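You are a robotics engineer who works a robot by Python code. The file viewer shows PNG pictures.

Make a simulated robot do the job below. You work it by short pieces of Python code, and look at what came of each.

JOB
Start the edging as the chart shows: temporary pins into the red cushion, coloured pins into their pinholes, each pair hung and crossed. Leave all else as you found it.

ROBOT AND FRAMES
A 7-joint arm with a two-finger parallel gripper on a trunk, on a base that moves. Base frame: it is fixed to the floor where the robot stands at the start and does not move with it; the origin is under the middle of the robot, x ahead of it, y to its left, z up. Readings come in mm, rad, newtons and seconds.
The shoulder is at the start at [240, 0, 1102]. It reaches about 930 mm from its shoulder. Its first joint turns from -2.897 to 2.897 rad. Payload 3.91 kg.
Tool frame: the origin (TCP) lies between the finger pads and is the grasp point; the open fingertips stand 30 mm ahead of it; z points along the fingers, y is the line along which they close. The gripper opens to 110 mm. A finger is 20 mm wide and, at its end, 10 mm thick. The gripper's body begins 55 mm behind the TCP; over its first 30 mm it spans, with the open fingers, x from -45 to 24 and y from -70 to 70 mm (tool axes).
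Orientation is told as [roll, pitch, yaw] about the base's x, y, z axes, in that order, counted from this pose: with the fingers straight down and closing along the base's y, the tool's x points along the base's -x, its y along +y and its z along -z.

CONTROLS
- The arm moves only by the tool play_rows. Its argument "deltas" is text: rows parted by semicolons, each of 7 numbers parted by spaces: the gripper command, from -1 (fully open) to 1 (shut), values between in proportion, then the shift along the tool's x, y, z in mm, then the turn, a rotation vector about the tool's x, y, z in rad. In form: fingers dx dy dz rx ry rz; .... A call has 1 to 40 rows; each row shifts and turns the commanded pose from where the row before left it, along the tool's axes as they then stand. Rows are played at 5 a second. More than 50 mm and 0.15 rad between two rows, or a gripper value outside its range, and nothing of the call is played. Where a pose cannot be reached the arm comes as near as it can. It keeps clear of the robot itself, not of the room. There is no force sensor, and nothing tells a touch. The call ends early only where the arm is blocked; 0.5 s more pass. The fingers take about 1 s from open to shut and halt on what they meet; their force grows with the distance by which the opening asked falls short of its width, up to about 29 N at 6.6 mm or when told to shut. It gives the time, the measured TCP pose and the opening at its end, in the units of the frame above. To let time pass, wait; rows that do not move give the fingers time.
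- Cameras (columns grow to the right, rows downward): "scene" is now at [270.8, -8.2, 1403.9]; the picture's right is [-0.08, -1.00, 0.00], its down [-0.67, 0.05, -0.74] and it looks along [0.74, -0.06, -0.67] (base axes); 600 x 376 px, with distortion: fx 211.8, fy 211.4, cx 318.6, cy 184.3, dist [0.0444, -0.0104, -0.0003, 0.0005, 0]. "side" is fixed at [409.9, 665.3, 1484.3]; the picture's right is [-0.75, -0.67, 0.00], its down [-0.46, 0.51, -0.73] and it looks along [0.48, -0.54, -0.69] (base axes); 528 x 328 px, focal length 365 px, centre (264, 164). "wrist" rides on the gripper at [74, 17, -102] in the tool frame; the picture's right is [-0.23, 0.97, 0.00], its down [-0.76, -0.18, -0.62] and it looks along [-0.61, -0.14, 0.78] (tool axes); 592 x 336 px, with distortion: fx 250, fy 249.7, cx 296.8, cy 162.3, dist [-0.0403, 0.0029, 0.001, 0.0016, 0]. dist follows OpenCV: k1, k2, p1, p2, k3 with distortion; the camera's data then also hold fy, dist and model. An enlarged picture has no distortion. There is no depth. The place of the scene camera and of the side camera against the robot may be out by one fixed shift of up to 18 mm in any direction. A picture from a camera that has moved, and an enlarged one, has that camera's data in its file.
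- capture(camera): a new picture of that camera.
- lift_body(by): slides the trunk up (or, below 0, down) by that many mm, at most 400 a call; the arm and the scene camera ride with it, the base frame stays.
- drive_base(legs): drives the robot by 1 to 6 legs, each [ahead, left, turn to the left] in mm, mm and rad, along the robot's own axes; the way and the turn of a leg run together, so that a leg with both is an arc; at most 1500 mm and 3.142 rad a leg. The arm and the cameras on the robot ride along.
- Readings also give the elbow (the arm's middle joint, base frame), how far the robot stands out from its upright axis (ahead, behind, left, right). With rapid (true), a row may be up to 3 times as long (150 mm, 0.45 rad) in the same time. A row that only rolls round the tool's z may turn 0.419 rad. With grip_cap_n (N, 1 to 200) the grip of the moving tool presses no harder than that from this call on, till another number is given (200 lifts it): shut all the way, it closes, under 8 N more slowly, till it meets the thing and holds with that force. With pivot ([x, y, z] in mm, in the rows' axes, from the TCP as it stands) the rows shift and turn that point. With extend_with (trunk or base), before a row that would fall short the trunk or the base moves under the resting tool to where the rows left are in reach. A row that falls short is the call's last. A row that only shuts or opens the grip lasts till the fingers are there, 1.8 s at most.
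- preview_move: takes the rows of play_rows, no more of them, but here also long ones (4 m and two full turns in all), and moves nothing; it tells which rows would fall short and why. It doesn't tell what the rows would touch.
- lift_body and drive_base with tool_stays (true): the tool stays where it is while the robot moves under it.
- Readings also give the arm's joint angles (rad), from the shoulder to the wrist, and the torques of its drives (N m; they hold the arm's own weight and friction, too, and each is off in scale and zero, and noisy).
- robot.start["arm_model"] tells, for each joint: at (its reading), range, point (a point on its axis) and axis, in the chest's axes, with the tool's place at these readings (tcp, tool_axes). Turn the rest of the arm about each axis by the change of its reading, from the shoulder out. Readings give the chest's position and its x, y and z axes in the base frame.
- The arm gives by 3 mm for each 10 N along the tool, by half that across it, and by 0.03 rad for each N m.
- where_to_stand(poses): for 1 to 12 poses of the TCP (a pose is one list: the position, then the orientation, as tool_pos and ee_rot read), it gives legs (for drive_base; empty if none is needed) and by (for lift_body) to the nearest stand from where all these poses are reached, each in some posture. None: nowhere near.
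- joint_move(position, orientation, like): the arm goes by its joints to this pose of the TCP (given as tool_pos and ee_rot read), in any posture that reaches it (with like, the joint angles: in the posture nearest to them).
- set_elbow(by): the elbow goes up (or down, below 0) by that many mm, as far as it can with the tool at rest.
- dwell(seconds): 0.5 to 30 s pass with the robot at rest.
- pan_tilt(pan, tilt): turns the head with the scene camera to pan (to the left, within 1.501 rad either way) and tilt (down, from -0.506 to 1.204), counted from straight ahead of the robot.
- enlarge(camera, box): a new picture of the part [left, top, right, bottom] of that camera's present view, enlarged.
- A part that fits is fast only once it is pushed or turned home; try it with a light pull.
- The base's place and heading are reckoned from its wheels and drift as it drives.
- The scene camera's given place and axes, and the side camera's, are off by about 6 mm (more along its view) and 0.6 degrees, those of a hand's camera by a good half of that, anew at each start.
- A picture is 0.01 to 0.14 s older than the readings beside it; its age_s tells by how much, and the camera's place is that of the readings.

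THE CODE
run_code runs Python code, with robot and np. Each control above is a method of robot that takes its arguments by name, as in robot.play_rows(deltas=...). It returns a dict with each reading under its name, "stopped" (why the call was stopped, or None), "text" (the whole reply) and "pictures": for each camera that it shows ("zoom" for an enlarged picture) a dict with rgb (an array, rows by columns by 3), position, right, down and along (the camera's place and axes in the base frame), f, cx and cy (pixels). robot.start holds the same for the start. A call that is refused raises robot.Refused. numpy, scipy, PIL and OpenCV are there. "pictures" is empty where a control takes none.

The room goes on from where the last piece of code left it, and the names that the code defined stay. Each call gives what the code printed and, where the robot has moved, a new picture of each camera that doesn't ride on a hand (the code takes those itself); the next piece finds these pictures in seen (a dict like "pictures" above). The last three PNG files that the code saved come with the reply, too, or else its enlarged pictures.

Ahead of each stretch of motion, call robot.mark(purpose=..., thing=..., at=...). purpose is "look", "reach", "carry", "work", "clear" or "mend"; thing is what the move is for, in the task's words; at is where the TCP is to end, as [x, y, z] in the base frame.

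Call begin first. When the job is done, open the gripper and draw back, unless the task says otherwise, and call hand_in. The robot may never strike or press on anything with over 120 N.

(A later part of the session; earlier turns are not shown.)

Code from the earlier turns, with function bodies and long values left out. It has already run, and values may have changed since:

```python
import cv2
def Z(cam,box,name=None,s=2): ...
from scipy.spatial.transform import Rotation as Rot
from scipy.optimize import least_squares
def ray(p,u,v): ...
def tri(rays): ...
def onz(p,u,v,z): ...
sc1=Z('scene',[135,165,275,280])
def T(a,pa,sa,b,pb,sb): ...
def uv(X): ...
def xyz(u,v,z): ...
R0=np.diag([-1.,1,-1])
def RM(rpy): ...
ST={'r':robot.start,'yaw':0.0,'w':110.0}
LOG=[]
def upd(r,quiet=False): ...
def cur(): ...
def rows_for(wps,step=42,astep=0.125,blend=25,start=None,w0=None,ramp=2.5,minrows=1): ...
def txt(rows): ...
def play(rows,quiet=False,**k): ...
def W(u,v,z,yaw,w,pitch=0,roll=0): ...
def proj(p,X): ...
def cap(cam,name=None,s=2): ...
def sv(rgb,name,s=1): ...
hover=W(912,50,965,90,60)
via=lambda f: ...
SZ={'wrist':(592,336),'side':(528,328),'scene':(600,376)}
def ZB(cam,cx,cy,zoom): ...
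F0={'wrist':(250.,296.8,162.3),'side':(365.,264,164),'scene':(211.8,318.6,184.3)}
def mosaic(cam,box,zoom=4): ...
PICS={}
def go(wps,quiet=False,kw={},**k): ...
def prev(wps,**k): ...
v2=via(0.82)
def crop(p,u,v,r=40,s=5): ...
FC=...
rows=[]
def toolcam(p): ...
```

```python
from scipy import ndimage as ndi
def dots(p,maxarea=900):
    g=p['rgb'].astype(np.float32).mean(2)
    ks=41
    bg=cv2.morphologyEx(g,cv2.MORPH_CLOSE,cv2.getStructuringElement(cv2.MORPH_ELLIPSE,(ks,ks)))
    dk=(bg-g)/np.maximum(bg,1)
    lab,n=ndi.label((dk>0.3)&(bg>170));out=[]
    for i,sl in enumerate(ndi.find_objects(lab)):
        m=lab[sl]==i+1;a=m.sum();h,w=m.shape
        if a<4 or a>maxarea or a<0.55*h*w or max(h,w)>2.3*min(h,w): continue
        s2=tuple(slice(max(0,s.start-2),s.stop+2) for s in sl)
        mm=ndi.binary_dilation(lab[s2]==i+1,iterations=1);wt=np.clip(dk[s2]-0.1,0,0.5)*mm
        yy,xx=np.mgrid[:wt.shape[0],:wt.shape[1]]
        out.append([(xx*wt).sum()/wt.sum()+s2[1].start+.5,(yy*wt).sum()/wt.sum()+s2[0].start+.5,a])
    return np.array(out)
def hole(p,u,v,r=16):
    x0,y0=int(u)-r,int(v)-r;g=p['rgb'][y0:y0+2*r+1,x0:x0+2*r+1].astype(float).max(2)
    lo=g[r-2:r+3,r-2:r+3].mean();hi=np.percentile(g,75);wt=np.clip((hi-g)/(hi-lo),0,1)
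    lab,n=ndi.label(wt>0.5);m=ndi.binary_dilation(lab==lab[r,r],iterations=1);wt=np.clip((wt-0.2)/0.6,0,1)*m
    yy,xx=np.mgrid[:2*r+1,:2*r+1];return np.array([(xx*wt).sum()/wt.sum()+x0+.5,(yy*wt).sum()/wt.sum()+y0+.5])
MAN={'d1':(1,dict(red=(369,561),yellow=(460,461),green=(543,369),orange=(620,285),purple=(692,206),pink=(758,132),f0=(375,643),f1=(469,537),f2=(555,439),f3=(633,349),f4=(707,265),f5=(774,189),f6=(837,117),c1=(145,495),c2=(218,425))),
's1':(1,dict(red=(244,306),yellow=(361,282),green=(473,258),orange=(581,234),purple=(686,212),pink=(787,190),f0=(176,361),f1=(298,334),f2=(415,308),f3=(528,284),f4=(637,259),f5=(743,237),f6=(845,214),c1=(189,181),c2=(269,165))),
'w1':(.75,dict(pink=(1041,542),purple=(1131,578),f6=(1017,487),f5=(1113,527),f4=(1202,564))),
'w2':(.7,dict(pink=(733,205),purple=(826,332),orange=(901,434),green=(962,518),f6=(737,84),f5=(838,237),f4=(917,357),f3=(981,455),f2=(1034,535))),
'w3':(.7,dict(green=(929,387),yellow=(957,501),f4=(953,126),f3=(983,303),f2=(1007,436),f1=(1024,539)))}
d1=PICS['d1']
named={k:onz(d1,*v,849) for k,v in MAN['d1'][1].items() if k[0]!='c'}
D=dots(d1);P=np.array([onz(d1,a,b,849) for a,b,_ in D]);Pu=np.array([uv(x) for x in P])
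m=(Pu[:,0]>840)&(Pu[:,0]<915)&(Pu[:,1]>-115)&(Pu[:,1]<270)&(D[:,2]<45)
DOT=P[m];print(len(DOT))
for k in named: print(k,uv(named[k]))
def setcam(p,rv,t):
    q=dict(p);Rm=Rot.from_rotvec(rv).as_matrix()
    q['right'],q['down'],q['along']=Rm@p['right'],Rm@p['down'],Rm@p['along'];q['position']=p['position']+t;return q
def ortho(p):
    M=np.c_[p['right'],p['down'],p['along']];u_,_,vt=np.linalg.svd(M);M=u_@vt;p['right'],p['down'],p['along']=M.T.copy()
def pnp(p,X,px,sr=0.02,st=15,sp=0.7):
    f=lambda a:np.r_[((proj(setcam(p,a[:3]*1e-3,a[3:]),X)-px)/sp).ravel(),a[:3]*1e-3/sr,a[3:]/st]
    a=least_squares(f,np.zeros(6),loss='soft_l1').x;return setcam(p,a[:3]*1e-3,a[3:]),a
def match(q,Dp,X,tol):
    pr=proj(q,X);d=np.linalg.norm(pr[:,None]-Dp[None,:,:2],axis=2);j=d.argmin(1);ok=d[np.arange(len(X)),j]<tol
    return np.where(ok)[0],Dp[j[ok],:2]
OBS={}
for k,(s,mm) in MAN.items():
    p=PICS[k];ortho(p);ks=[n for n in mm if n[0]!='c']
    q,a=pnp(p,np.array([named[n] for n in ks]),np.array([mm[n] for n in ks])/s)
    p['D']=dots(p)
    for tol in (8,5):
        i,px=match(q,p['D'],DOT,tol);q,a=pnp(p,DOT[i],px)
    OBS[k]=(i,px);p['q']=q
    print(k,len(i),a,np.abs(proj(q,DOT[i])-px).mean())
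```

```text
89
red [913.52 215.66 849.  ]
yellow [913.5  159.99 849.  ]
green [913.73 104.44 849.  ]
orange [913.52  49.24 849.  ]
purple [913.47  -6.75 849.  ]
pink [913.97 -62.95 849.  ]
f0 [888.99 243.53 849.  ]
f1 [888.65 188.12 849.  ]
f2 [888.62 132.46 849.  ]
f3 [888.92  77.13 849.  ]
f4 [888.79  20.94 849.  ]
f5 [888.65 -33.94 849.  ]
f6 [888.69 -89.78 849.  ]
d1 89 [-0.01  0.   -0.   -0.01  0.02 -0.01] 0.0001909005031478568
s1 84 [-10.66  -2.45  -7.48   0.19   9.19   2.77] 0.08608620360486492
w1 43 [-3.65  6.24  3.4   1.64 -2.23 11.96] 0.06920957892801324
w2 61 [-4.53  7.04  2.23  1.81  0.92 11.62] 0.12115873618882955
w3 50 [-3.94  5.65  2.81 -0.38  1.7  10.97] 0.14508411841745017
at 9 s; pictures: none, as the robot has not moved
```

```python
def camT(p): 
    Tm=np.eye(4);Tm[:3,:3]=np.c_[p['right'],p['down'],p['along']];Tm[:3,3]=p['position'];return Tm
def withT(p,Tm):
    q=dict(p);q['right'],q['down'],q['along']=Tm[:3,:3].T.copy();q['position']=Tm[:3,3].copy();return q
def se(a):
    Tm=np.eye(4);Tm[:3,:3]=Rot.from_rotvec(np.array(a[:3])*1e-3).as_matrix();Tm[:3,3]=a[3:6];return Tm
def poseT(x):
    Tm=np.eye(4);Tm[:3,:3]=RM(x[3:6]);Tm[:3,3]=x[:3];return Tm
def Tpose(Tm,yaw0=None):
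    e=Rot.from_matrix(Tm[:3,:3]@R0).as_euler('xyz');y0=ST['cmd'][5] if yaw0 is None else yaw0
    e[2]+=2*np.pi*np.round((y0-e[2])/2/np.pi);return np.r_[Tm[:3,3],e]
inv=np.linalg.inv
MN=np.eye(4);MN[:3,3]=[74,17.3,-101.6]
MN[:3,:3]=Rot.from_matrix([toolcam(PICS[k])[1] for k in FC]).mean().as_matrix()
for k in FC: print(k,'given-cam tool minus cmd',(Tpose(camT(PICS[k])@inv(MN),PICS[k]['cmd'][5])-PICS[k]['cmd'])*[1,1,1,1e3,1e3,1e3])
off={'w1':[(1.6,0),(1.6,1.6),(.4,3.2),(-1.4,6)],'w2':[(1,-1.2),(1.6,2.4),(-1,3.2),(.6,0)],'w3':[(1.6,-.8),(1.6,4.4),(0,2.4),(3.2,-1)]}
wid={'w1':110.1,'w2':89.7,'w3':65.0}
FOBS=[(k,np.array(FC[k])+np.array(off[k]),wid[k]) for k in FC]
def BA(verbose=True):
    wk=[k for k in OBS if k[0]=='w'];ok=[k for k in OBS if k[0]!='w'];n=len(DOT)
    def unpack(x):
        d=x[:2*n].reshape(n,2);z0,tu,tv,hw=x[2*n:2*n+4];m=x[2*n+4:2*n+10];rest=x[2*n+10:].reshape(-1,6)
        X=np.c_[d,z0+(tu*(d[:,0]-850)+tv*(d[:,1]-250))*1e-3];Mt=MN@se(m)
        cams={}
        for k,a in zip(wk+ok,rest):
            cams[k]=withT(PICS[k],camT(PICS[k])@inv(MN)@se(a)@Mt if k[0]=='w' else camT(PICS[k])@se(a))
        return X,Mt,cams,rest,m,(z0,tu,tv,hw)
    def f(x):
        X,Mt,cams,rest,m,(z0,tu,tv,hw)=unpack(x);r=[]
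        for k,a in zip(wk+ok,rest):
            i,px=OBS[k];r.append(((proj(cams[k],X[i])-px)/0.25).ravel())
            r.append(a/([1,1,1,.5,.5,.5] if k[0]=='w' else [10,10,10,15,15,15]))
        for k,px,w_ in FOBS:
            Xf=np.array([[hw,-w_/2,30],[-hw,-w_/2,30],[hw,w_/2,30],[-hw,w_/2,30]])
            r.append(((proj(withT(PICS[k],Mt),Xf)-px)/np.array([[1.5,1.5],[1.5,2.5],[1.5,1.5],[2,5]])).ravel())
        r+= [m/[6,6,6,3,3,3],[tu/2,tv/2,(hw-10)/0.5]]
        return np.concatenate(r)
    x0=np.r_[DOT[:,:2].ravel(),DOT[:,2].mean(),0,0,10,np.zeros(6+6*len(OBS))]
    s=least_squares(f,x0,loss='soft_l1',x_scale='jac');o=unpack(s.x)
    if verbose:
        print('cost',s.cost,'plane',np.array(o[5]),'mount',o[4],o[1][:3,3])
        for k,a in zip(wk+ok,o[3]): print(k,a,np.abs(proj(o[2][k],o[0][OBS[k][0]])-OBS[k][1]).mean())
        print('finger res',s.fun[-9-8*len(FOBS):-9].reshape(-1,8))
    return o
Xd,MT,CAMS,_,_,PL=BA()
def obs(k,n):
    s,mm=MAN[k];return hole(PICS[k],mm[n][0]/s,mm[n][1]/s,14)
for n in ['red','yellow','green','orange','purple','pink','c1','c2']:
    X,e=tri([ray(CAMS[k],*obs(k,n)) for k in MAN if n in MAN[k][1]]);print(n,uv(X),np.array(e))
```

```text
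w1 given-cam tool minus cmd [-0.97 -1.31  1.79  2.63  0.63 -2.94]
w2 given-cam tool minus cmd [-0.34 -0.88 -0.37  0.2  -3.64  0.32]
w3 given-cam tool minus cmd [ 0.29 -1.04 -1.15  5.85 -0.63 -4.54]
cost 30.508505005052037 plane [836.11   0.36   0.33   9.54] mount [ 1.49  2.2  -4.55 -5.2   3.14  2.53] [  71.25   11.32 -101.58]
w1 [-0.04  0.12 -0.62  0.14 -0.03 -0.01] 0.034430057874839465
w2 [ 0.08 -0.22  0.5  -0.21 -0.33  0.04] 0.03067074332268166
w3 [-0.15  0.19  0.15  0.01  0.28 -0.04] 0.028822545824720294
d1 [-4.72 -3.42 -2.42 -3.64  3.3   0.63] 0.048310849453664664
s1 [ 5.75  6.04 -2.42 -6.94  4.21  7.25] 0.047324452358755105
finger res [[-0.35  0.08 -0.43 -0.    0.62 -0.59  0.52 -0.06]
 [ 0.06 -0.09  0.11  0.41 -0.37  0.15 -0.19 -0.58]
 [ 0.86  0.06  0.65  0.22 -1.33  0.17 -0.3   0.03]]
red [920.42 219.4  836.16] [0.04 0.04]
yellow [920.54 163.32 836.13] [0.02 0.02 0.01]
green [920.61 107.14 836.56] [0.02 0.11 0.08 0.16]
orange [920.7   50.97 836.45] [0.06 0.09 0.12]
purple [920.88  -5.12 836.11] [0.01 0.01 0.01 0.01]
pink [921.02 -61.2  836.08] [0.02 0.02 0.02 0.02]
c1 [996.52 249.64 858.42] [0.01 0.01]
c2 [996.56 209.58 858.47] [0.01 0.01]
at 9 s; pictures: none, as the robot has not moved
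```

```python
DOT=Xd.copy()
HOLE={n:tri([ray(CAMS[k],*obs(k,n)) for k in MAN if n in MAN[k][1]])[0] for n in ['red','yellow','green','orange','purple','pink','c1','c2']}
dv=HOLE['red']-HOLE['pink'];th=np.arctan2(-dv[0],dv[1]);U=np.array([np.cos(th),np.sin(th),0]);V=np.array([-np.sin(th),np.cos(th),0])
print(np.degrees(th),{k:uv(v) for k,v in HOLE.items()})
SIDE_T=camT(CAMS['d1']);SCN_C=inv(camT(PICS['s1']))@camT(CAMS['s1'])
def cal(p,cam=None):
    cam=cam or p['cam'];p=dict(p);p['cam']=cam;ortho(p)
    if cam=='side': return withT(p,SIDE_T)
    if cam=='scene': return withT(p,camT(p)@SCN_C)
    return withT(p,camT(p)@inv(MN)@MT)
def refine(q,verbose=True,tols=(14,6,3)):
    D=dots(q)
    for tol in tols:
        i,px=match(q,D,DOT,tol);q2,a=pnp(q,DOT[i],px,sr=0.003,st=2,sp=0.2);q=q2
    if verbose: print('refine n',len(i),'res',np.abs(proj(q,DOT[i])-px).mean())
    return q
# first scene picture, from the old stand
sc1['cam']='scene';ortho(sc1)
nm=['red','yellow','green','orange','c1','c2'];px=np.array([(666,260),(798,236),(928,212),(1053,190),(599,127),(692,112)])/2.5
px=np.array([hole(sc1,*a,6) for a in px])
q,a=pnp(sc1,np.array([HOLE[n] for n in nm]),px,sp=0.2);print(a,proj(q,np.array([HOLE[n] for n in nm]))-px)
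D=dots(sc1);i,p2=match(q,D,DOT,1.5);q,a=pnp(q,np.r_[DOT[i],[HOLE[n] for n in nm]],np.r_[p2,px],sp=0.2);print(len(i),a);CAMS['s0']=q
def blob(p,u,v,r,tol=0.12,smin=0.25):
    x0,y0=max(0,int(u)-r),max(0,int(v)-r);im=p['rgb'][y0:int(v)+r,x0:int(u)+r].astype(np.float32)+1
    ch=im/im.sum(2,keepdims=True);cy,cx=int(v)-y0,int(u)-x0
    ref=np.median(ch[cy-3:cy+4,cx-3:cx+4].reshape(-1,3),0)
    m=np.linalg.norm(ch-ref,axis=2)<tol;lab,n=ndi.label(m);l=np.bincount(lab[cy-3:cy+4,cx-3:cx+4].ravel()[m[cy-3:cy+4,cx-3:cx+4].ravel()]).argmax()
    m=ndi.binary_fill_holes(ndi.binary_closing(lab==l,iterations=2));return m,x0,y0
for n,a,b,c,d in [('green',(92,650),(467,199),(109,693),(494,242)),('purple',(202,711),(443,276),(216,755),(472,318)),('red',(316,776),(416,359),(328,819),(448,402)),('pink',(436,844),(387,451),(447,887),(421,494)),('orange',(563,916),(354,554),(571,957),(391,595)),('yellow',(698,991),(318,668),(702,1032),(358,709))]:
    X,e=tri([ray(CAMS['d1'],*a),ray(CAMS['s0'],*np.array(b)/2.5)]);X2,e2=tri([ray(CAMS['d1'],*c),ray(CAMS['s0'],*np.array(d)/2.5)])
    print(n,uv(X),e[0].round(2),uv(X2),e2[0].round(2))
print('white',[uv(tri([ray(CAMS['d1'],*a),ray(CAMS['s1'],*b),ray(CAMS['w2'],*np.array(c)/.7)])[0]) for a,b,c in [((619,238),(570,204),(902,470)),((540,323),(459,228),(967,556))]])
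def overlay(p,pts,col=(0,255,255),r=2,im=None):
    im=p['rgb'].copy() if im is None else im
    for a in proj(p,np.array(pts)): cv2.circle(im,(int(round((a[0]-.5)*16)),int(round((a[1]-.5)*16))),r*16,col,-1,cv2.LINE_AA,4)
    return im
a=cal(ZB('side',*proj(cal(cap('side'),'side'),HOLE['green']+[0,-28,15])[0],6),'side')
sv(a['rgb'],'a.png',2.5)
sv(CAMS['w3']['rgb'][:,1800:],'b.png',1.5)
```

```text
11.422013340750278 {'red': array([920.89, 217.44, 836.16]), 'yellow': array([920.88, 161.36, 836.13]), 'green': array([920.84, 105.18, 836.56]), 'orange': array([920.81,  49.01, 836.45]), 'purple': array([920.87,  -7.08, 836.11]), 'pink': array([920.89, -63.16, 836.08]), 'c1': array([997.05, 247.52, 858.42]), 'c2': array([997.01, 207.46, 858.47])}
[  4.05  -2.08  -2.36   2.98   0.03 -10.52] [[ 0.11 -0.02]
 [ 0.02 -0.31]
 [-1.04  0.46]
 [ 0.13 -0.  ]
 [-0.08  0.43]
 [ 0.04 -0.37]]
0 [ 0.33 -1.22  0.01 -0.49 -0.09 -1.02]
green [973.63 303.71 848.36] 0.62 [973.26 303.4  821.65] 0.2
purple [923.35 303.54 848.19] 0.34 [923.41 303.43 821.24] 0.37
red [873.55 303.74 848.13] 0.41 [873.58 303.37 820.78] 0.23
pink [823.84 303.77 847.8 ] 0.36 [823.22 303.32 820.77] 0.37
orange [773.7  303.91 847.58] 0.23 [773.27 303.22 821.02] 0.36
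yellow [723.48 303.68 847.66] 0.23 [723.1  303.2  820.66] 0.28
white [array([920.12,  48.96, 863.23]), array([920.15, 104.99, 862.92])]
at 9 s; pictures: a.png, b.png
```

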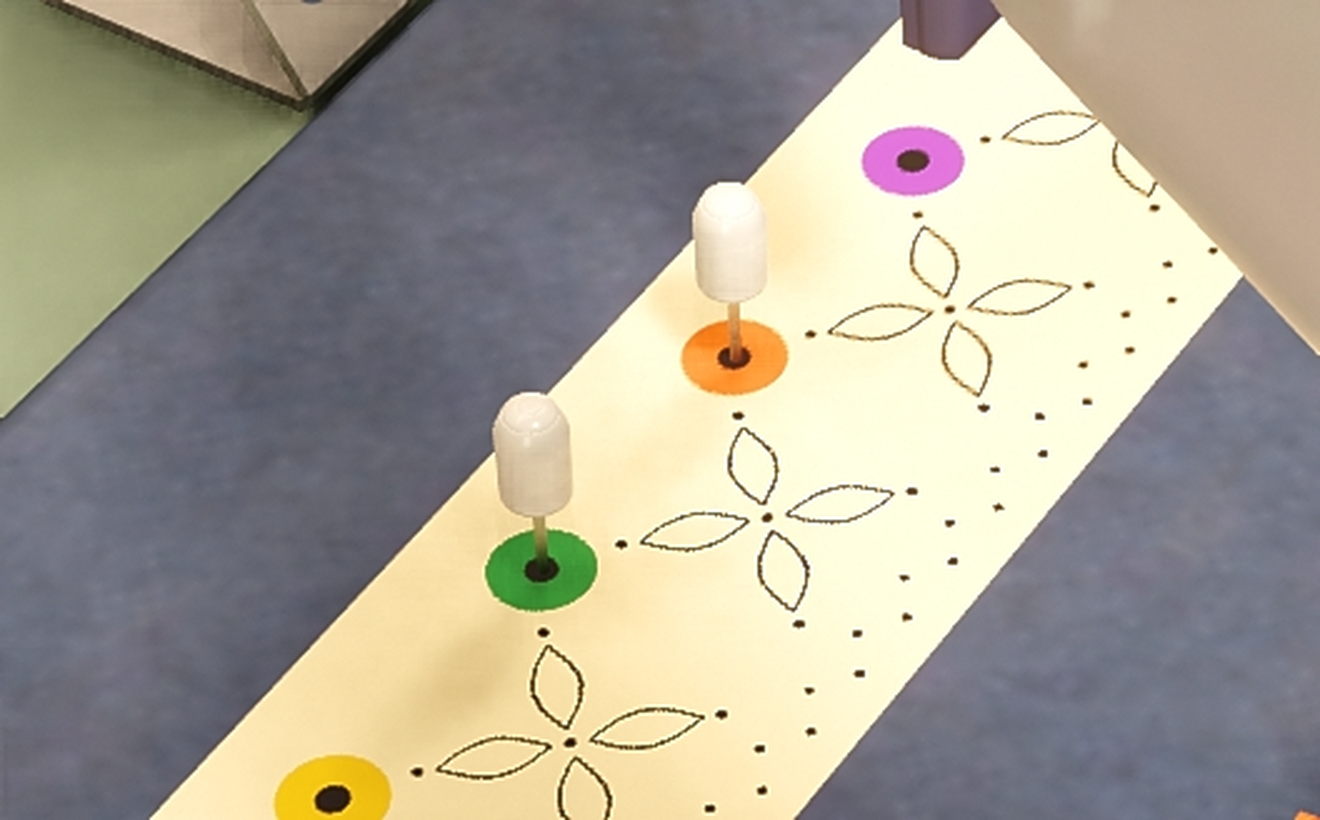

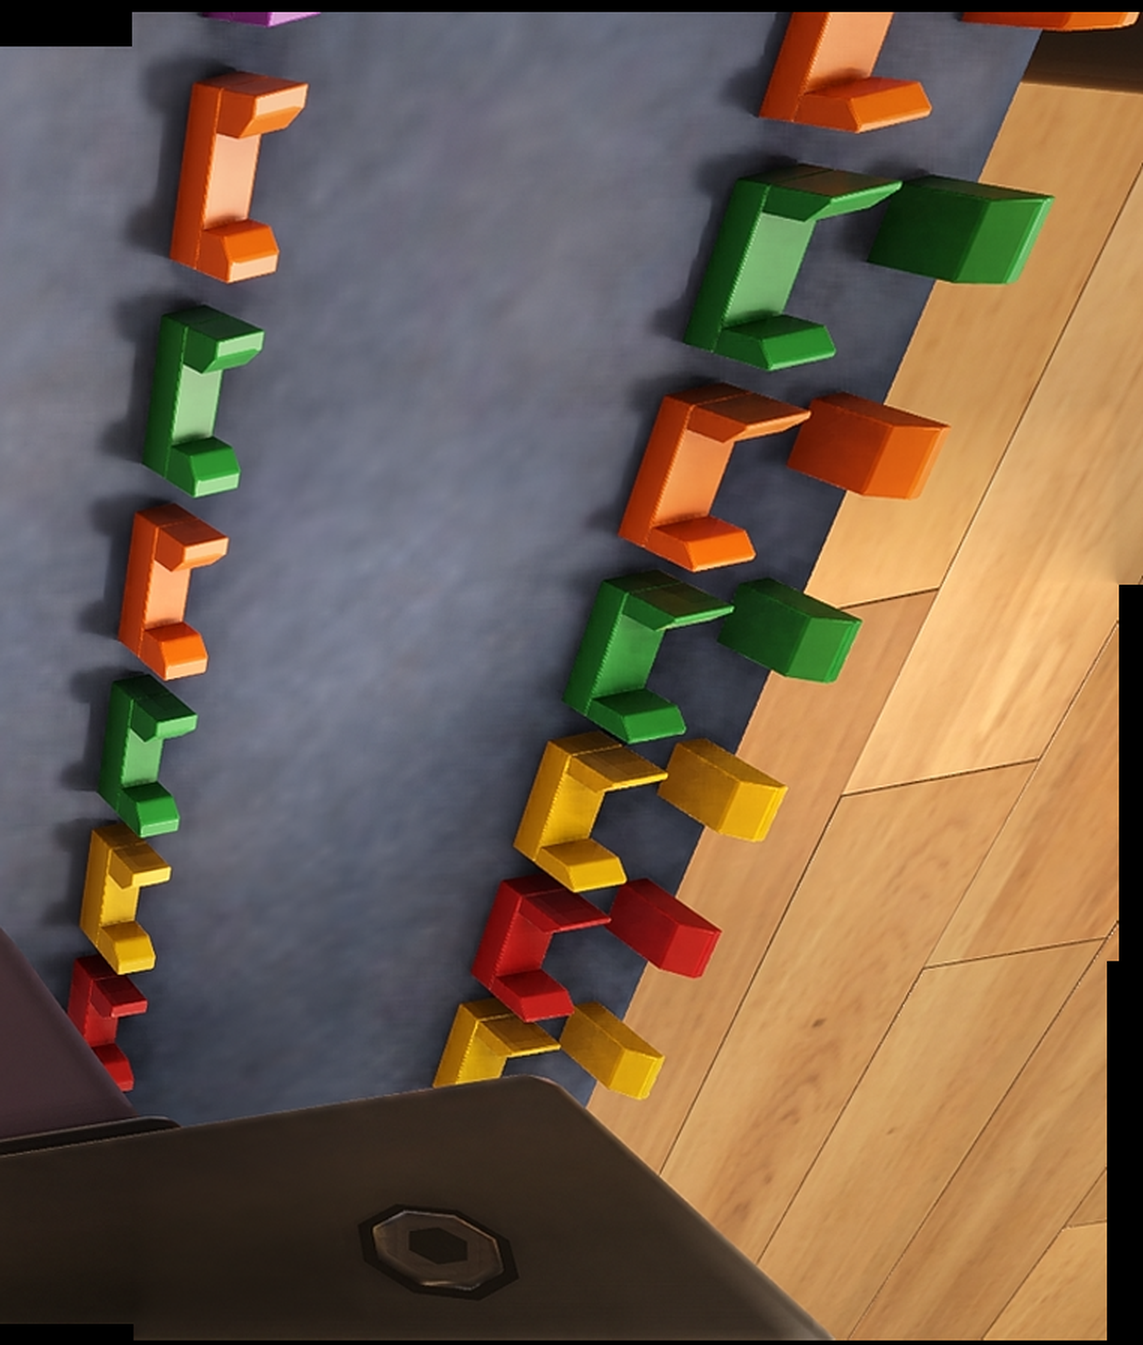

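```python
def tp(verbose=True):
    p=cap('wrist');ortho(p);x=Tpose(camT(p)@inv(MN))
    if verbose: print('true uv',uv(x[:3]),'rpy mrad',x[3:5]*1e3,'yaw',np.degrees(x[5]-th).round(2),'| true-cmd',uv(x[:3]-ST['cmd'][:3]),(x[3:]-ST['cmd'][3:])*1e3)
    return x
def ZP(cam,X,zoom=6):
    p=cal(cap(cam),cam);c=proj(p,X)[0];return cal(ZB(cam,*c,zoom),cam)
def tile(ims,name,cols=2,s=1):
    ims=[i['rgb'] if isinstance(i,dict) else i for i in ims]
    h=max(i.shape[0] for i in ims);w=max(i.shape[1] for i in ims);n=-(-len(ims)//cols)
    o=np.zeros((n*h,cols*w,3),np.uint8)
    for k,i in enumerate(ims): o[k//cols*h:k//cols*h+i.shape[0],k%cols*w:k%cols*w+i.shape[1]]=i
    sv(o,name,s)
robot.mark(purpose='reach',thing='temporary pin in the orange ring',at=list(xyz(920.5,49,885)))
go([W(920.5,49.5,920,90,36),W(920.5,49.5,885,90,32)],step=30)
x=tp()
a=ZP('wrist',xyz(920.5,49,858),3);b=ZP('side',xyz(920.5,49,858));c=ZP('scene',xyz(920.5,49,858))
a2=refine(a);print(uv(a2['position']-a['position']))
tile([a,b,c],'a.png',2,1.3)
```

```text
t 10.9 tcp [892.  230.2 885.4] uv [919.92  48.99 885.4 ] rot [0.003, -0.002, 1.771] w 31.7 stopped None 
  q [-1.25, 1.602, 1.625, 1.765, 1.55, 1.513, 0.859] tq [0.41, 15.04, -9.17, 1.1, 0.07, 0.14, 0.06] elbow [562.2, 375.2, 1111.4]
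  read-cmd uv [-0.58 -0.51  0.4 ] [ 3.   -2.    0.85] rows 6
true uv [920.53  48.67 885.43] rpy mrad [ 1.56 -0.82] yaw 89.9 | true-cmd [ 0.03 -0.83  0.43] [ 1.56 -0.82 -1.74]
refine n 18 res 0.14137503070017576
[ 0.91 -0.43 -0.98]
at 11 s; pictures: scene, side, a.png
```

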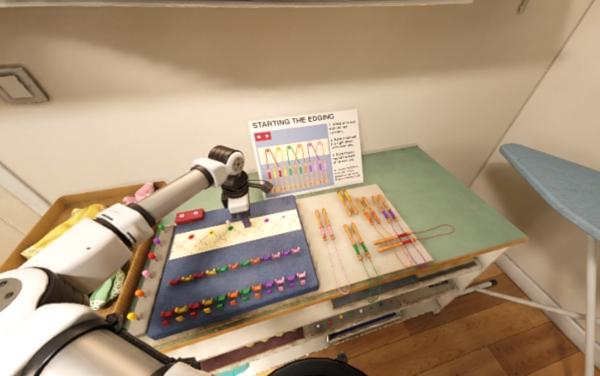

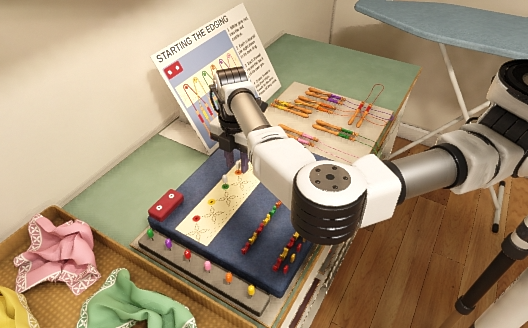

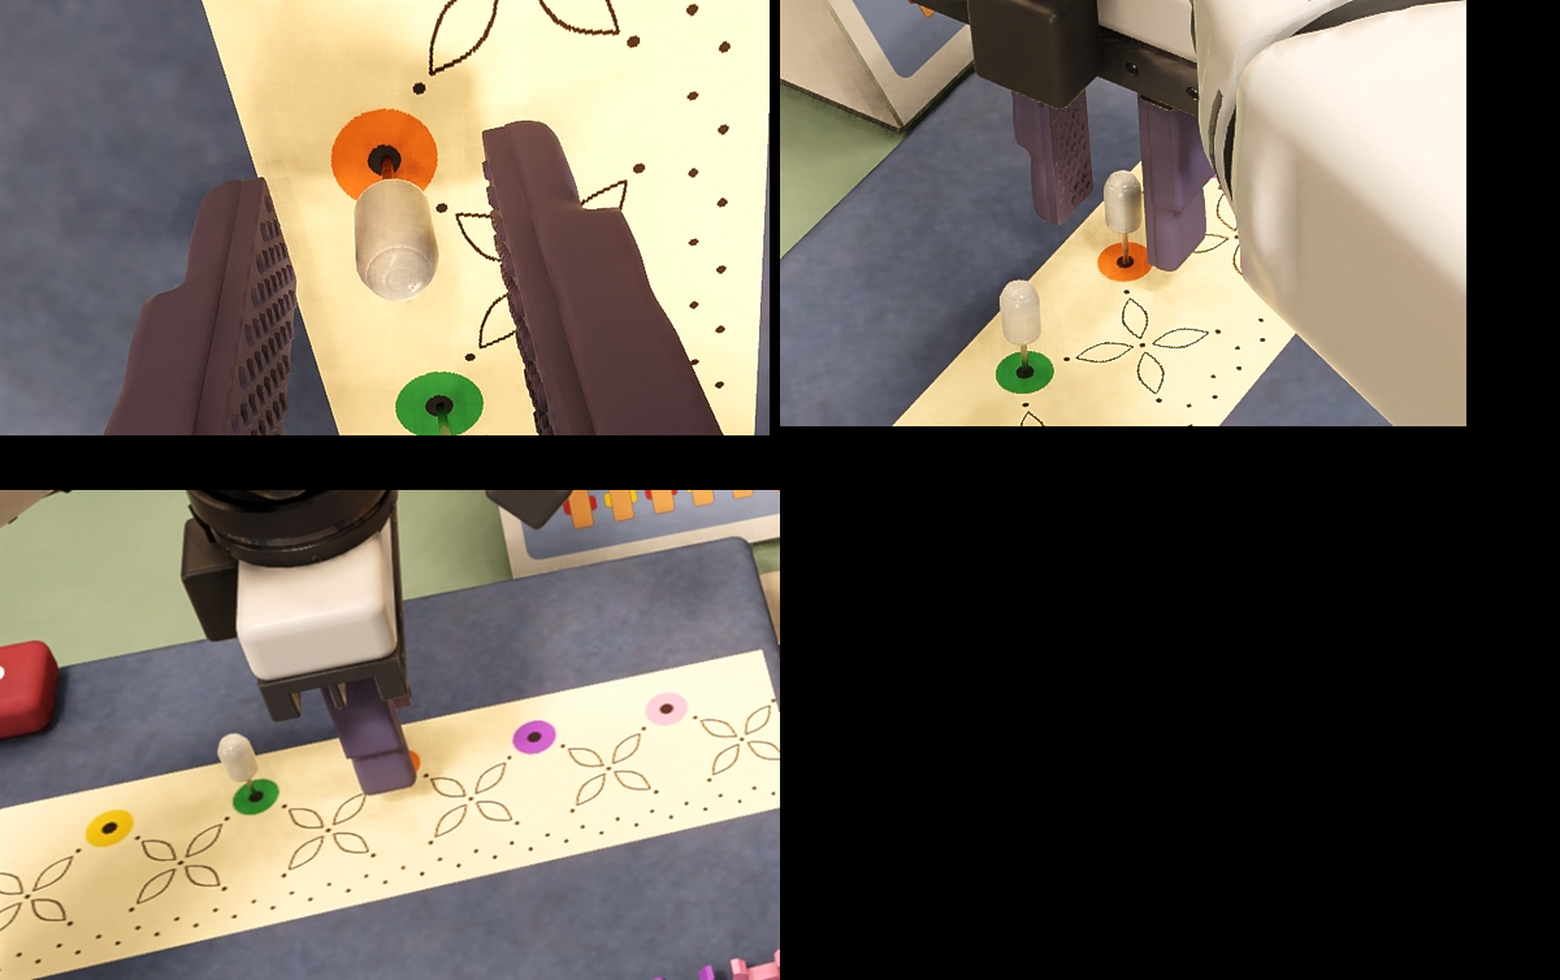

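```python
def addobs(k):
    p=mosaic('wrist',[60,0,540,190],4);ortho(p);p['cmd']=ST['cmd'].copy();PICS[k]=p
    q=refine(cal(p));i,px=match(q,dots(q),DOT,2);OBS[k]=(i,px);return q
q=addobs('w4');print(uv(q['position']-cal(PICS['w4'])['position']))
x4=Tpose(camT(q)@inv(MT));print('pnp tool',uv(x4[:3]),x4[3:5]*1e3)
Xd,MT,CAMS2,_,_,PL=BA()
def fing(x,w,z=30):
    Tm=poseT(x);P=np.array([[a,s*(w/2+t),z] for s in(-1,1) for a in(-9.6,9.6) for t in (0,)]);return P@Tm[:3,:3].T+Tm[:3,3]
tile([overlay(b,fing(x4,31.7),r=1),overlay(c,fing(x4,31.7),r=1),overlay(a2,list(fing(x4,31.7))+[xyz(920.4,49,z) for z in (836,850,863,876)],r=1)],'a.png',2,1.4)
```

```text
refine n 26 res 0.04761929151428376
[ 0.92 -0.58 -0.96]
pnp tool [921.34  48.24 884.55] [ 1.64 -2.01]
cost 33.84429894637262 plane [836.76   0.2    0.63   9.55] mount [ 0.92  2.89 -4.93 -5.3   3.05  2.49] [  71.37   11.24 -101.56]
w1 [-0.12  0.2  -0.4  -0.    0.12  0.02] 0.03498780149965606
w2 [ 0.08 -0.03  0.79 -0.24 -0.09 -0.13] 0.030409333508792248
w3 [-0.15  0.4   0.46 -0.02  0.65 -0.28] 0.030457441097067033
w4 [ 0.12 -0.51 -1.23  0.37 -0.4   0.47] 0.02849637013241276
d1 [-5.13 -3.84 -2.65 -2.97  2.59  1.51] 0.048581513547782645
s1 [ 5.62  5.44 -2.46 -6.69  4.1   7.79] 0.04802593949436348
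finger res [[-0.39 -0.06 -0.44 -0.02  0.61 -0.41  0.45  0.02]
 [ 0.05 -0.21  0.1   0.41 -0.36  0.29 -0.24 -0.51]
 [ 0.86 -0.03  0.65  0.24 -1.3   0.27 -0.33  0.09]]
at 11 s; pictures: a.png
```

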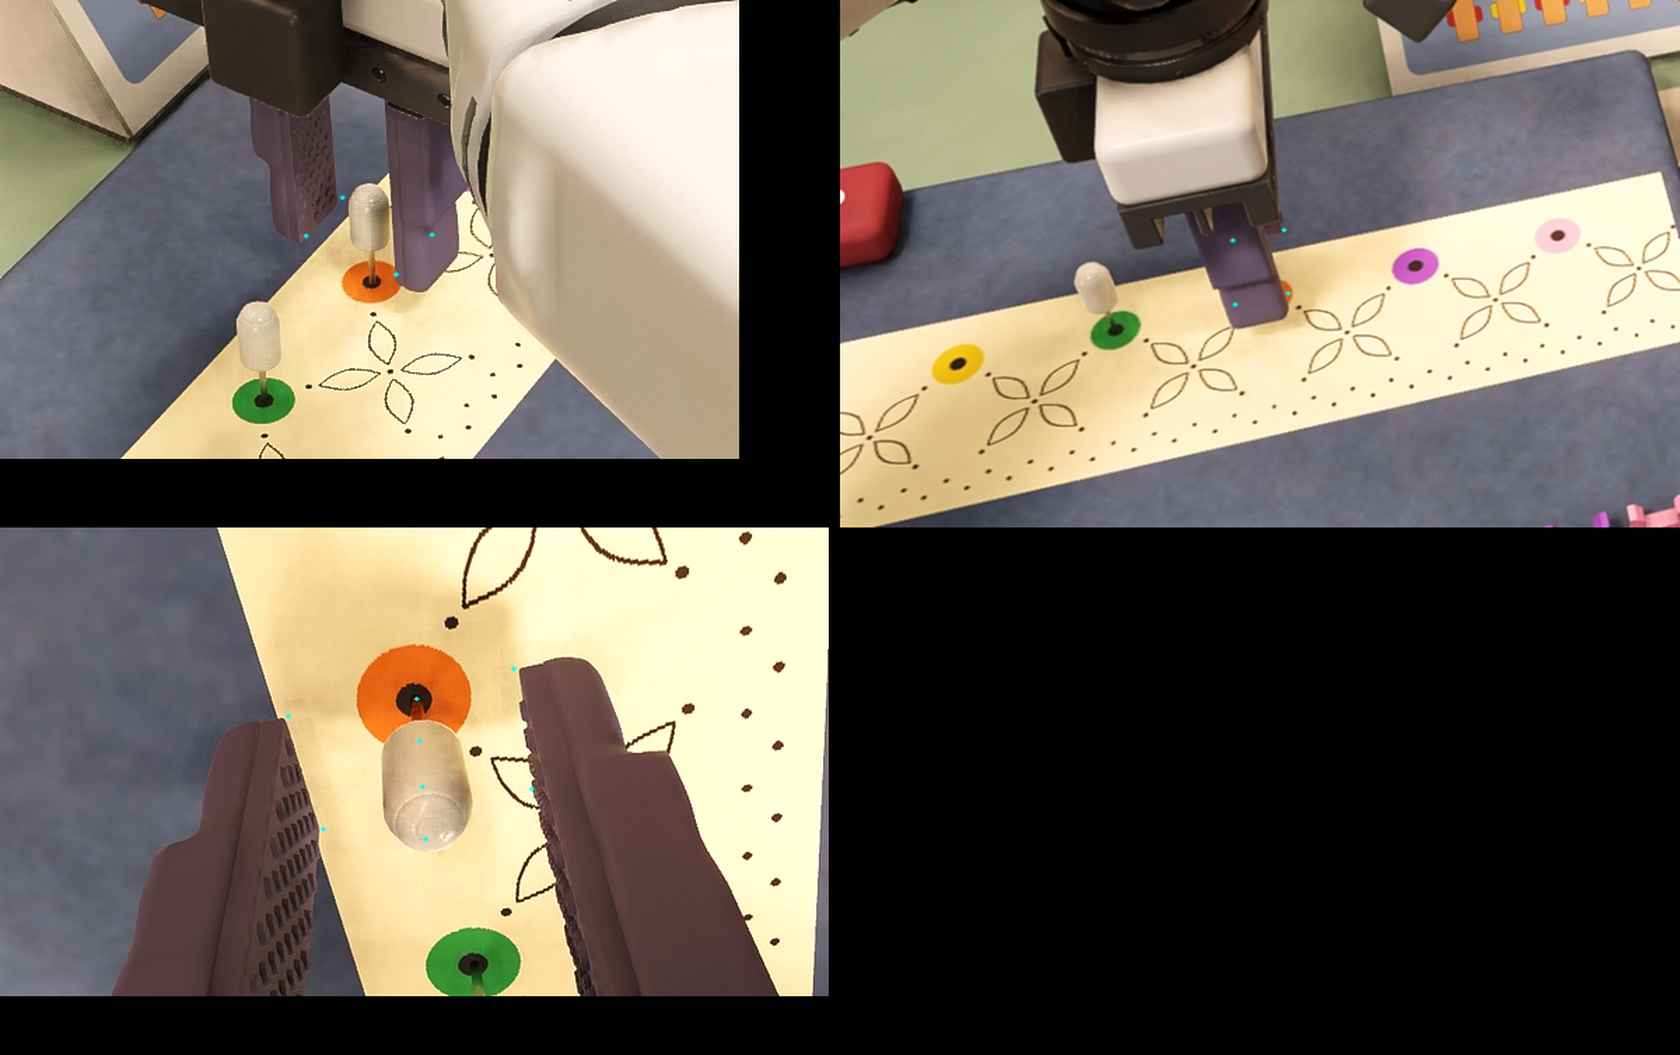

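```python
b=refine(b);c=refine(c)
print(uv(b['position']-SIDE_T[:3,3]))
i1=crop(b,265,165,80,5);i2=crop(c,300,205,60,6)
i3=crop(q,*proj(q,xyz(921,48,856))[0],190,2)
g=lambda i:(255*(i/255.)**0.7).astype(np.uint8)
tile([g(i1),g(i2),g(i3)],'a.png',2,1);print(proj(q,xyz(921,48,856))[0])
```

```text
refine n 15 res 0.09597427973243194
refine n 68 res 0.05414412358663227
[ 0.36  1.76 -1.48]
[1050.79  522.61]
at 11 s; pictures: a.png
```

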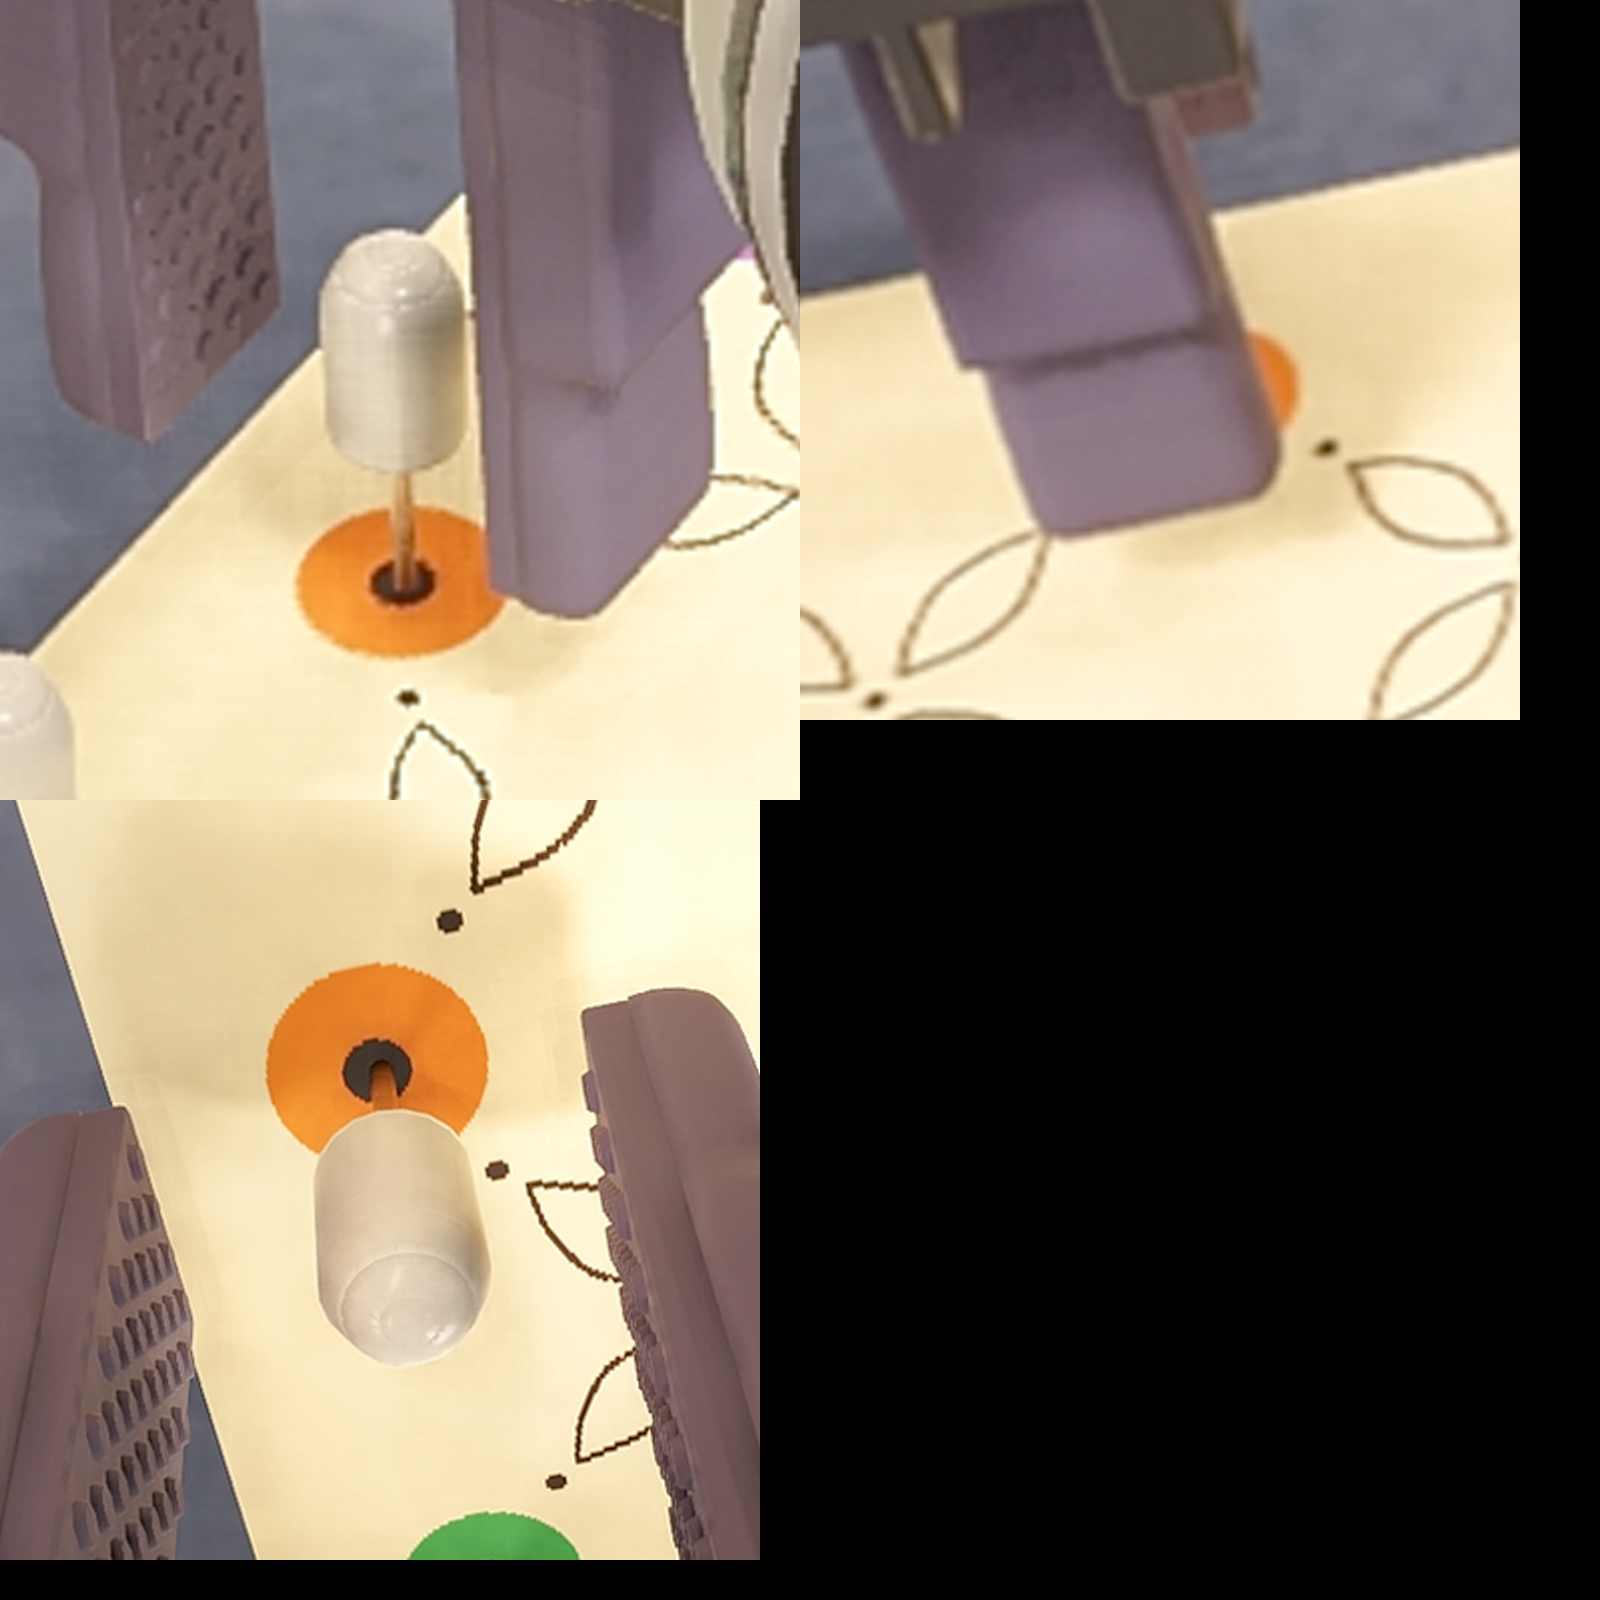

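```python
sp=lambda a:(265-80+a[0]/5,165-80+a[1]/5)
wp=lambda a:(1050.79-190+a[0]/2,522.61-190+(a[1]-800)/2)
A1=tri([ray(b,*sp((152,442))),ray(q,*wp((194,1335)))]);A2=tri([ray(b,*sp((281,315))),ray(q,*wp((127,1105)))])
print(uv(A1[0]),A1[1],uv(A2[0]),A2[1])
zt=(A1[0][2]+A2[0][2])/2
print(uv(onz(b,*sp((490,588)),zt)),uv(onz(q,*wp((581,1009)),zt)), 'pnp tool',uv(x4[:3]))
```

```text
[937.99  59.66 853.13] [np.float64(0.3792143811497137), np.float64(0.3792143811497223)] [938.19  40.16 851.44] [np.float64(0.16792298300300776), np.float64(0.16792298300292716)]
[904.73  59.16 852.28] [904.64  39.79 852.28] pnp tool [921.34  48.24 884.55]
at 11 s; pictures: none, as the robot has not moved
```

```python
FOBS.append(('w4',np.array([wp((127,1105)),wp((194,1335)),wp((581,1009)),wp((612,1255))]),31.7))
SOBS=[('w4',b,np.array([sp((281,315)),sp((152,442)),sp((490,588))]),31.7)]
def BA(verbose=True):
    wk=[k for k in OBS if k[0]=='w'];ok=[k for k in OBS if k[0]!='w'];n=len(DOT)
    def unpack(x):
        d=x[:2*n].reshape(n,2);z0,tu,tv,hw,gp=x[2*n:2*n+5];m=x[2*n+5:2*n+11];rest=x[2*n+11:].reshape(-1,6)
        X=np.c_[d,z0+(tu*(d[:,0]-850)+tv*(d[:,1]-250))*1e-3];Mt=MN@se(m)
        cams={}
        for k,a in zip(wk+ok,rest):
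            cams[k]=withT(PICS[k],camT(PICS[k])@inv(MN)@se(a)@Mt if k[0]=='w' else camT(PICS[k])@se(a))
        return X,Mt,cams,rest,m,(z0,tu,tv,hw,gp)
    def f(x):
        X,Mt,cams,rest,m,(z0,tu,tv,hw,gp)=unpack(x);r=[]
        for k,a in zip(wk+ok,rest):
            i,px=OBS[k];r.append(((proj(cams[k],X[i])-px)/0.1).ravel())
            r.append(a/([1,1,1,.5,.5,.5] if k[0]=='w' else [10,10,10,15,15,15]))
        for k,px,w_ in FOBS:
            y=w_/2+gp;Xf=np.array([[hw,-y,30],[-hw,-y,30],[hw,y,30],[-hw,y,30]])
            r.append(((proj(withT(PICS[k],Mt),Xf)-px)/np.array([[1,1],[1,2.5],[1,1],[3,20]])).ravel())
        for k,pb,px,w_ in SOBS:
            y=w_/2+gp;Xf=np.array([[hw,-y,30],[-hw,-y,30],[-hw,y,30]]);Tt=camT(cams[k])@inv(Mt)
            r.append(((proj(withT(pb,camT(cams['d1'])),Xf@Tt[:3,:3].T+Tt[:3,3])-px)/1.0).ravel())
        r+= [m/[6,6,6,3,3,3],[tu/2,tv/2,(hw-10)/0.5,gp/1.5]]
        return np.concatenate(r)
    x0=np.r_[DOT[:,:2].ravel(),DOT[:,2].mean(),0,0,10,0.8,np.zeros(6+6*len(OBS))]
    s=least_squares(f,x0,loss='soft_l1',x_scale='jac');o=unpack(s.x)
    if verbose:
        print('cost',s.cost,'plane',np.array(o[5]),'mount',o[4],o[1][:3,3])
        for k,a in zip(wk+ok,o[3]): print(k,a,np.abs(proj(o[2][k],o[0][OBS[k][0]])-OBS[k][1]).mean())
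        print('finger res',s.fun[-16-8*len(FOBS):-10])
    return o
def adopt(o):
    global DOT,MT,CAMS,SIDE_T,SCN_C,HOLE,th,U,V,ZP0,STRIP
    old=DOT.copy();DOT=o[0].copy();MT=o[1];CAMS.update(o[2]);SIDE_T=camT(CAMS['d1']);SCN_C=inv(camT(PICS['s1']))@camT(CAMS['s1'])
    HOLE={n:tri([ray(CAMS[k],*obs(k,n)) for k in MAN if n in MAN[k][1]])[0] for n in ['red','yellow','green','orange','purple','pink','c1','c2']}
    dv=HOLE['red']-HOLE['pink'];th=np.arctan2(-dv[0],dv[1]);U=np.array([np.cos(th),np.sin(th),0]);V=np.array([-np.sin(th),np.cos(th),0])
    ZP0=DOT[:,2].mean();print(np.degrees(th),ZP0,{k:uv(v) for k,v in HOLE.items()})
H_old={k:uv(v) for k,v in HOLE.items()}
adopt(BA())
print('tool now',uv(Tpose(camT(CAMS['w4'])@inv(MT))[:3]))
```

```text
cost 110.16958018581725 plane [838.83   0.81   0.4    9.67   0.84] mount [ 1.13  1.86 -4.38 -5.26  3.56 -0.04] [  72.5    11.55 -103.85]
w1 [-0.11  0.09 -0.26  0.02 -0.28 -0.05] 0.03445902277123719
w2 [ 0.05  0.02  0.94 -0.32 -0.04 -0.12] 0.03011064986331991
w3 [-0.1   0.6   0.59 -0.19  0.92 -0.24] 0.028570583949169476
w4 [ 0.04 -0.79 -1.1   0.25 -0.18  0.59] 0.023954876532438645
d1 [-4.37 -3.13 -1.53 -2.7   1.33  0.15] 0.04700761415230092
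s1 [ 6.3   6.68 -1.83 -6.24  3.14  5.56] 0.04791072108567868
finger res [ 0.42  0.05  0.1  -0.18  0.16 -0.75  0.13 -0.03 -0.08  0.02 -0.12  0.31 -0.    0.1   0.06 -0.17 -0.28  0.51 -0.59  0.21  0.09 -0.17  0.45 -0.03  0.21 -0.16
  0.5  -2.7  -0.9   0.51  0.4  -0.36  0.04 -1.71 -0.38  0.61 -0.12  0.32]
11.376767639296542 838.8253956223858 {'red': array([920.04, 216.86, 838.9 ]), 'yellow': array([920.04, 160.84, 838.86]), 'green': array([919.99, 104.73, 839.3 ]), 'orange': array([919.96,  48.62, 839.19]), 'purple': array([920.02,  -7.42, 838.85]), 'pink': array([920.04, -63.44, 838.83]), 'c1': array([996.11, 246.91, 861.17]), 'c2': array([996.07, 206.89, 861.23])}
tool now [920.67  49.15 884.84]
at 11 s; pictures: none, as the robot has not moved
```

```python
def grip(w,quiet=False,**k):
    return play([[float(np.clip(1-w/55,-1,1)),0,0,0,0,0,0]],quiet,**k)
def rel(du=0,dv=0,dz=0,w=None,dyaw=0):
    c=ST['cmd'].copy();c[:3]+=xyz(du,dv,dz);c[5]+=np.radians(dyaw);return [*c,ST['w'] if w is None else w]
go([rel(-1.0,-0.3,0,w=22)],quiet=True)
grip(0)
tp()
robot.mark(purpose='work',thing='temporary pin: pull it out of the orange ring',at=list(xyz(920,49,945)))
go([rel(dz=60)],step=22)
x=tp()
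X=x[:3]-[0,0,45]
a=ZP('wrist',X,3);b=ZP('side',X);c=ZP('scene',X)
tile([a,b,c],'a.png',2,1.3)
```

```text
t 11.8 tcp [891.8 230.8 884.9] uv [919.8   50.35 884.9 ] rot [0.003, -0.002, 1.771] w 10.5 stopped None 
  q [-1.253, 1.604, 1.625, 1.77, 1.55, 1.511, 0.859] tq [0.29, 15.49, -8.85, 1.05, 0.02, 0.12, -0.03] elbow [562.4, 374.4, 1108.5]
true uv [918.07  49.61 885.17] rpy mrad [ 4.02 -0.55] yaw 90.01 | true-cmd [-1.39 -0.32  0.17] [ 4.02 -0.55 -0.68]
t 13.3 tcp [891.3 230.2 945.7] uv [919.2   49.86 945.7 ] rot [0.003, -0.002, 1.771] w 10.5 stopped None 
  q [-1.255, 1.681, 1.536, 1.763, 1.456, 1.585, 0.864] tq [0.88, 15.7, -8.8, 0.0, 0.03, 0.17, 0.01] elbow [556.9, 373.0, 1142.4]
  read-cmd uv [-0.26 -0.07  0.7 ] [ 3.   -2.    0.85] rows 6
true uv [918.77  49.18 944.66] rpy mrad [ 1.99 -1.31] yaw 89.94 | true-cmd [-0.69 -0.75 -0.34] [ 1.99 -1.31 -1.84]
at 13 s; pictures: scene, side, a.png
```

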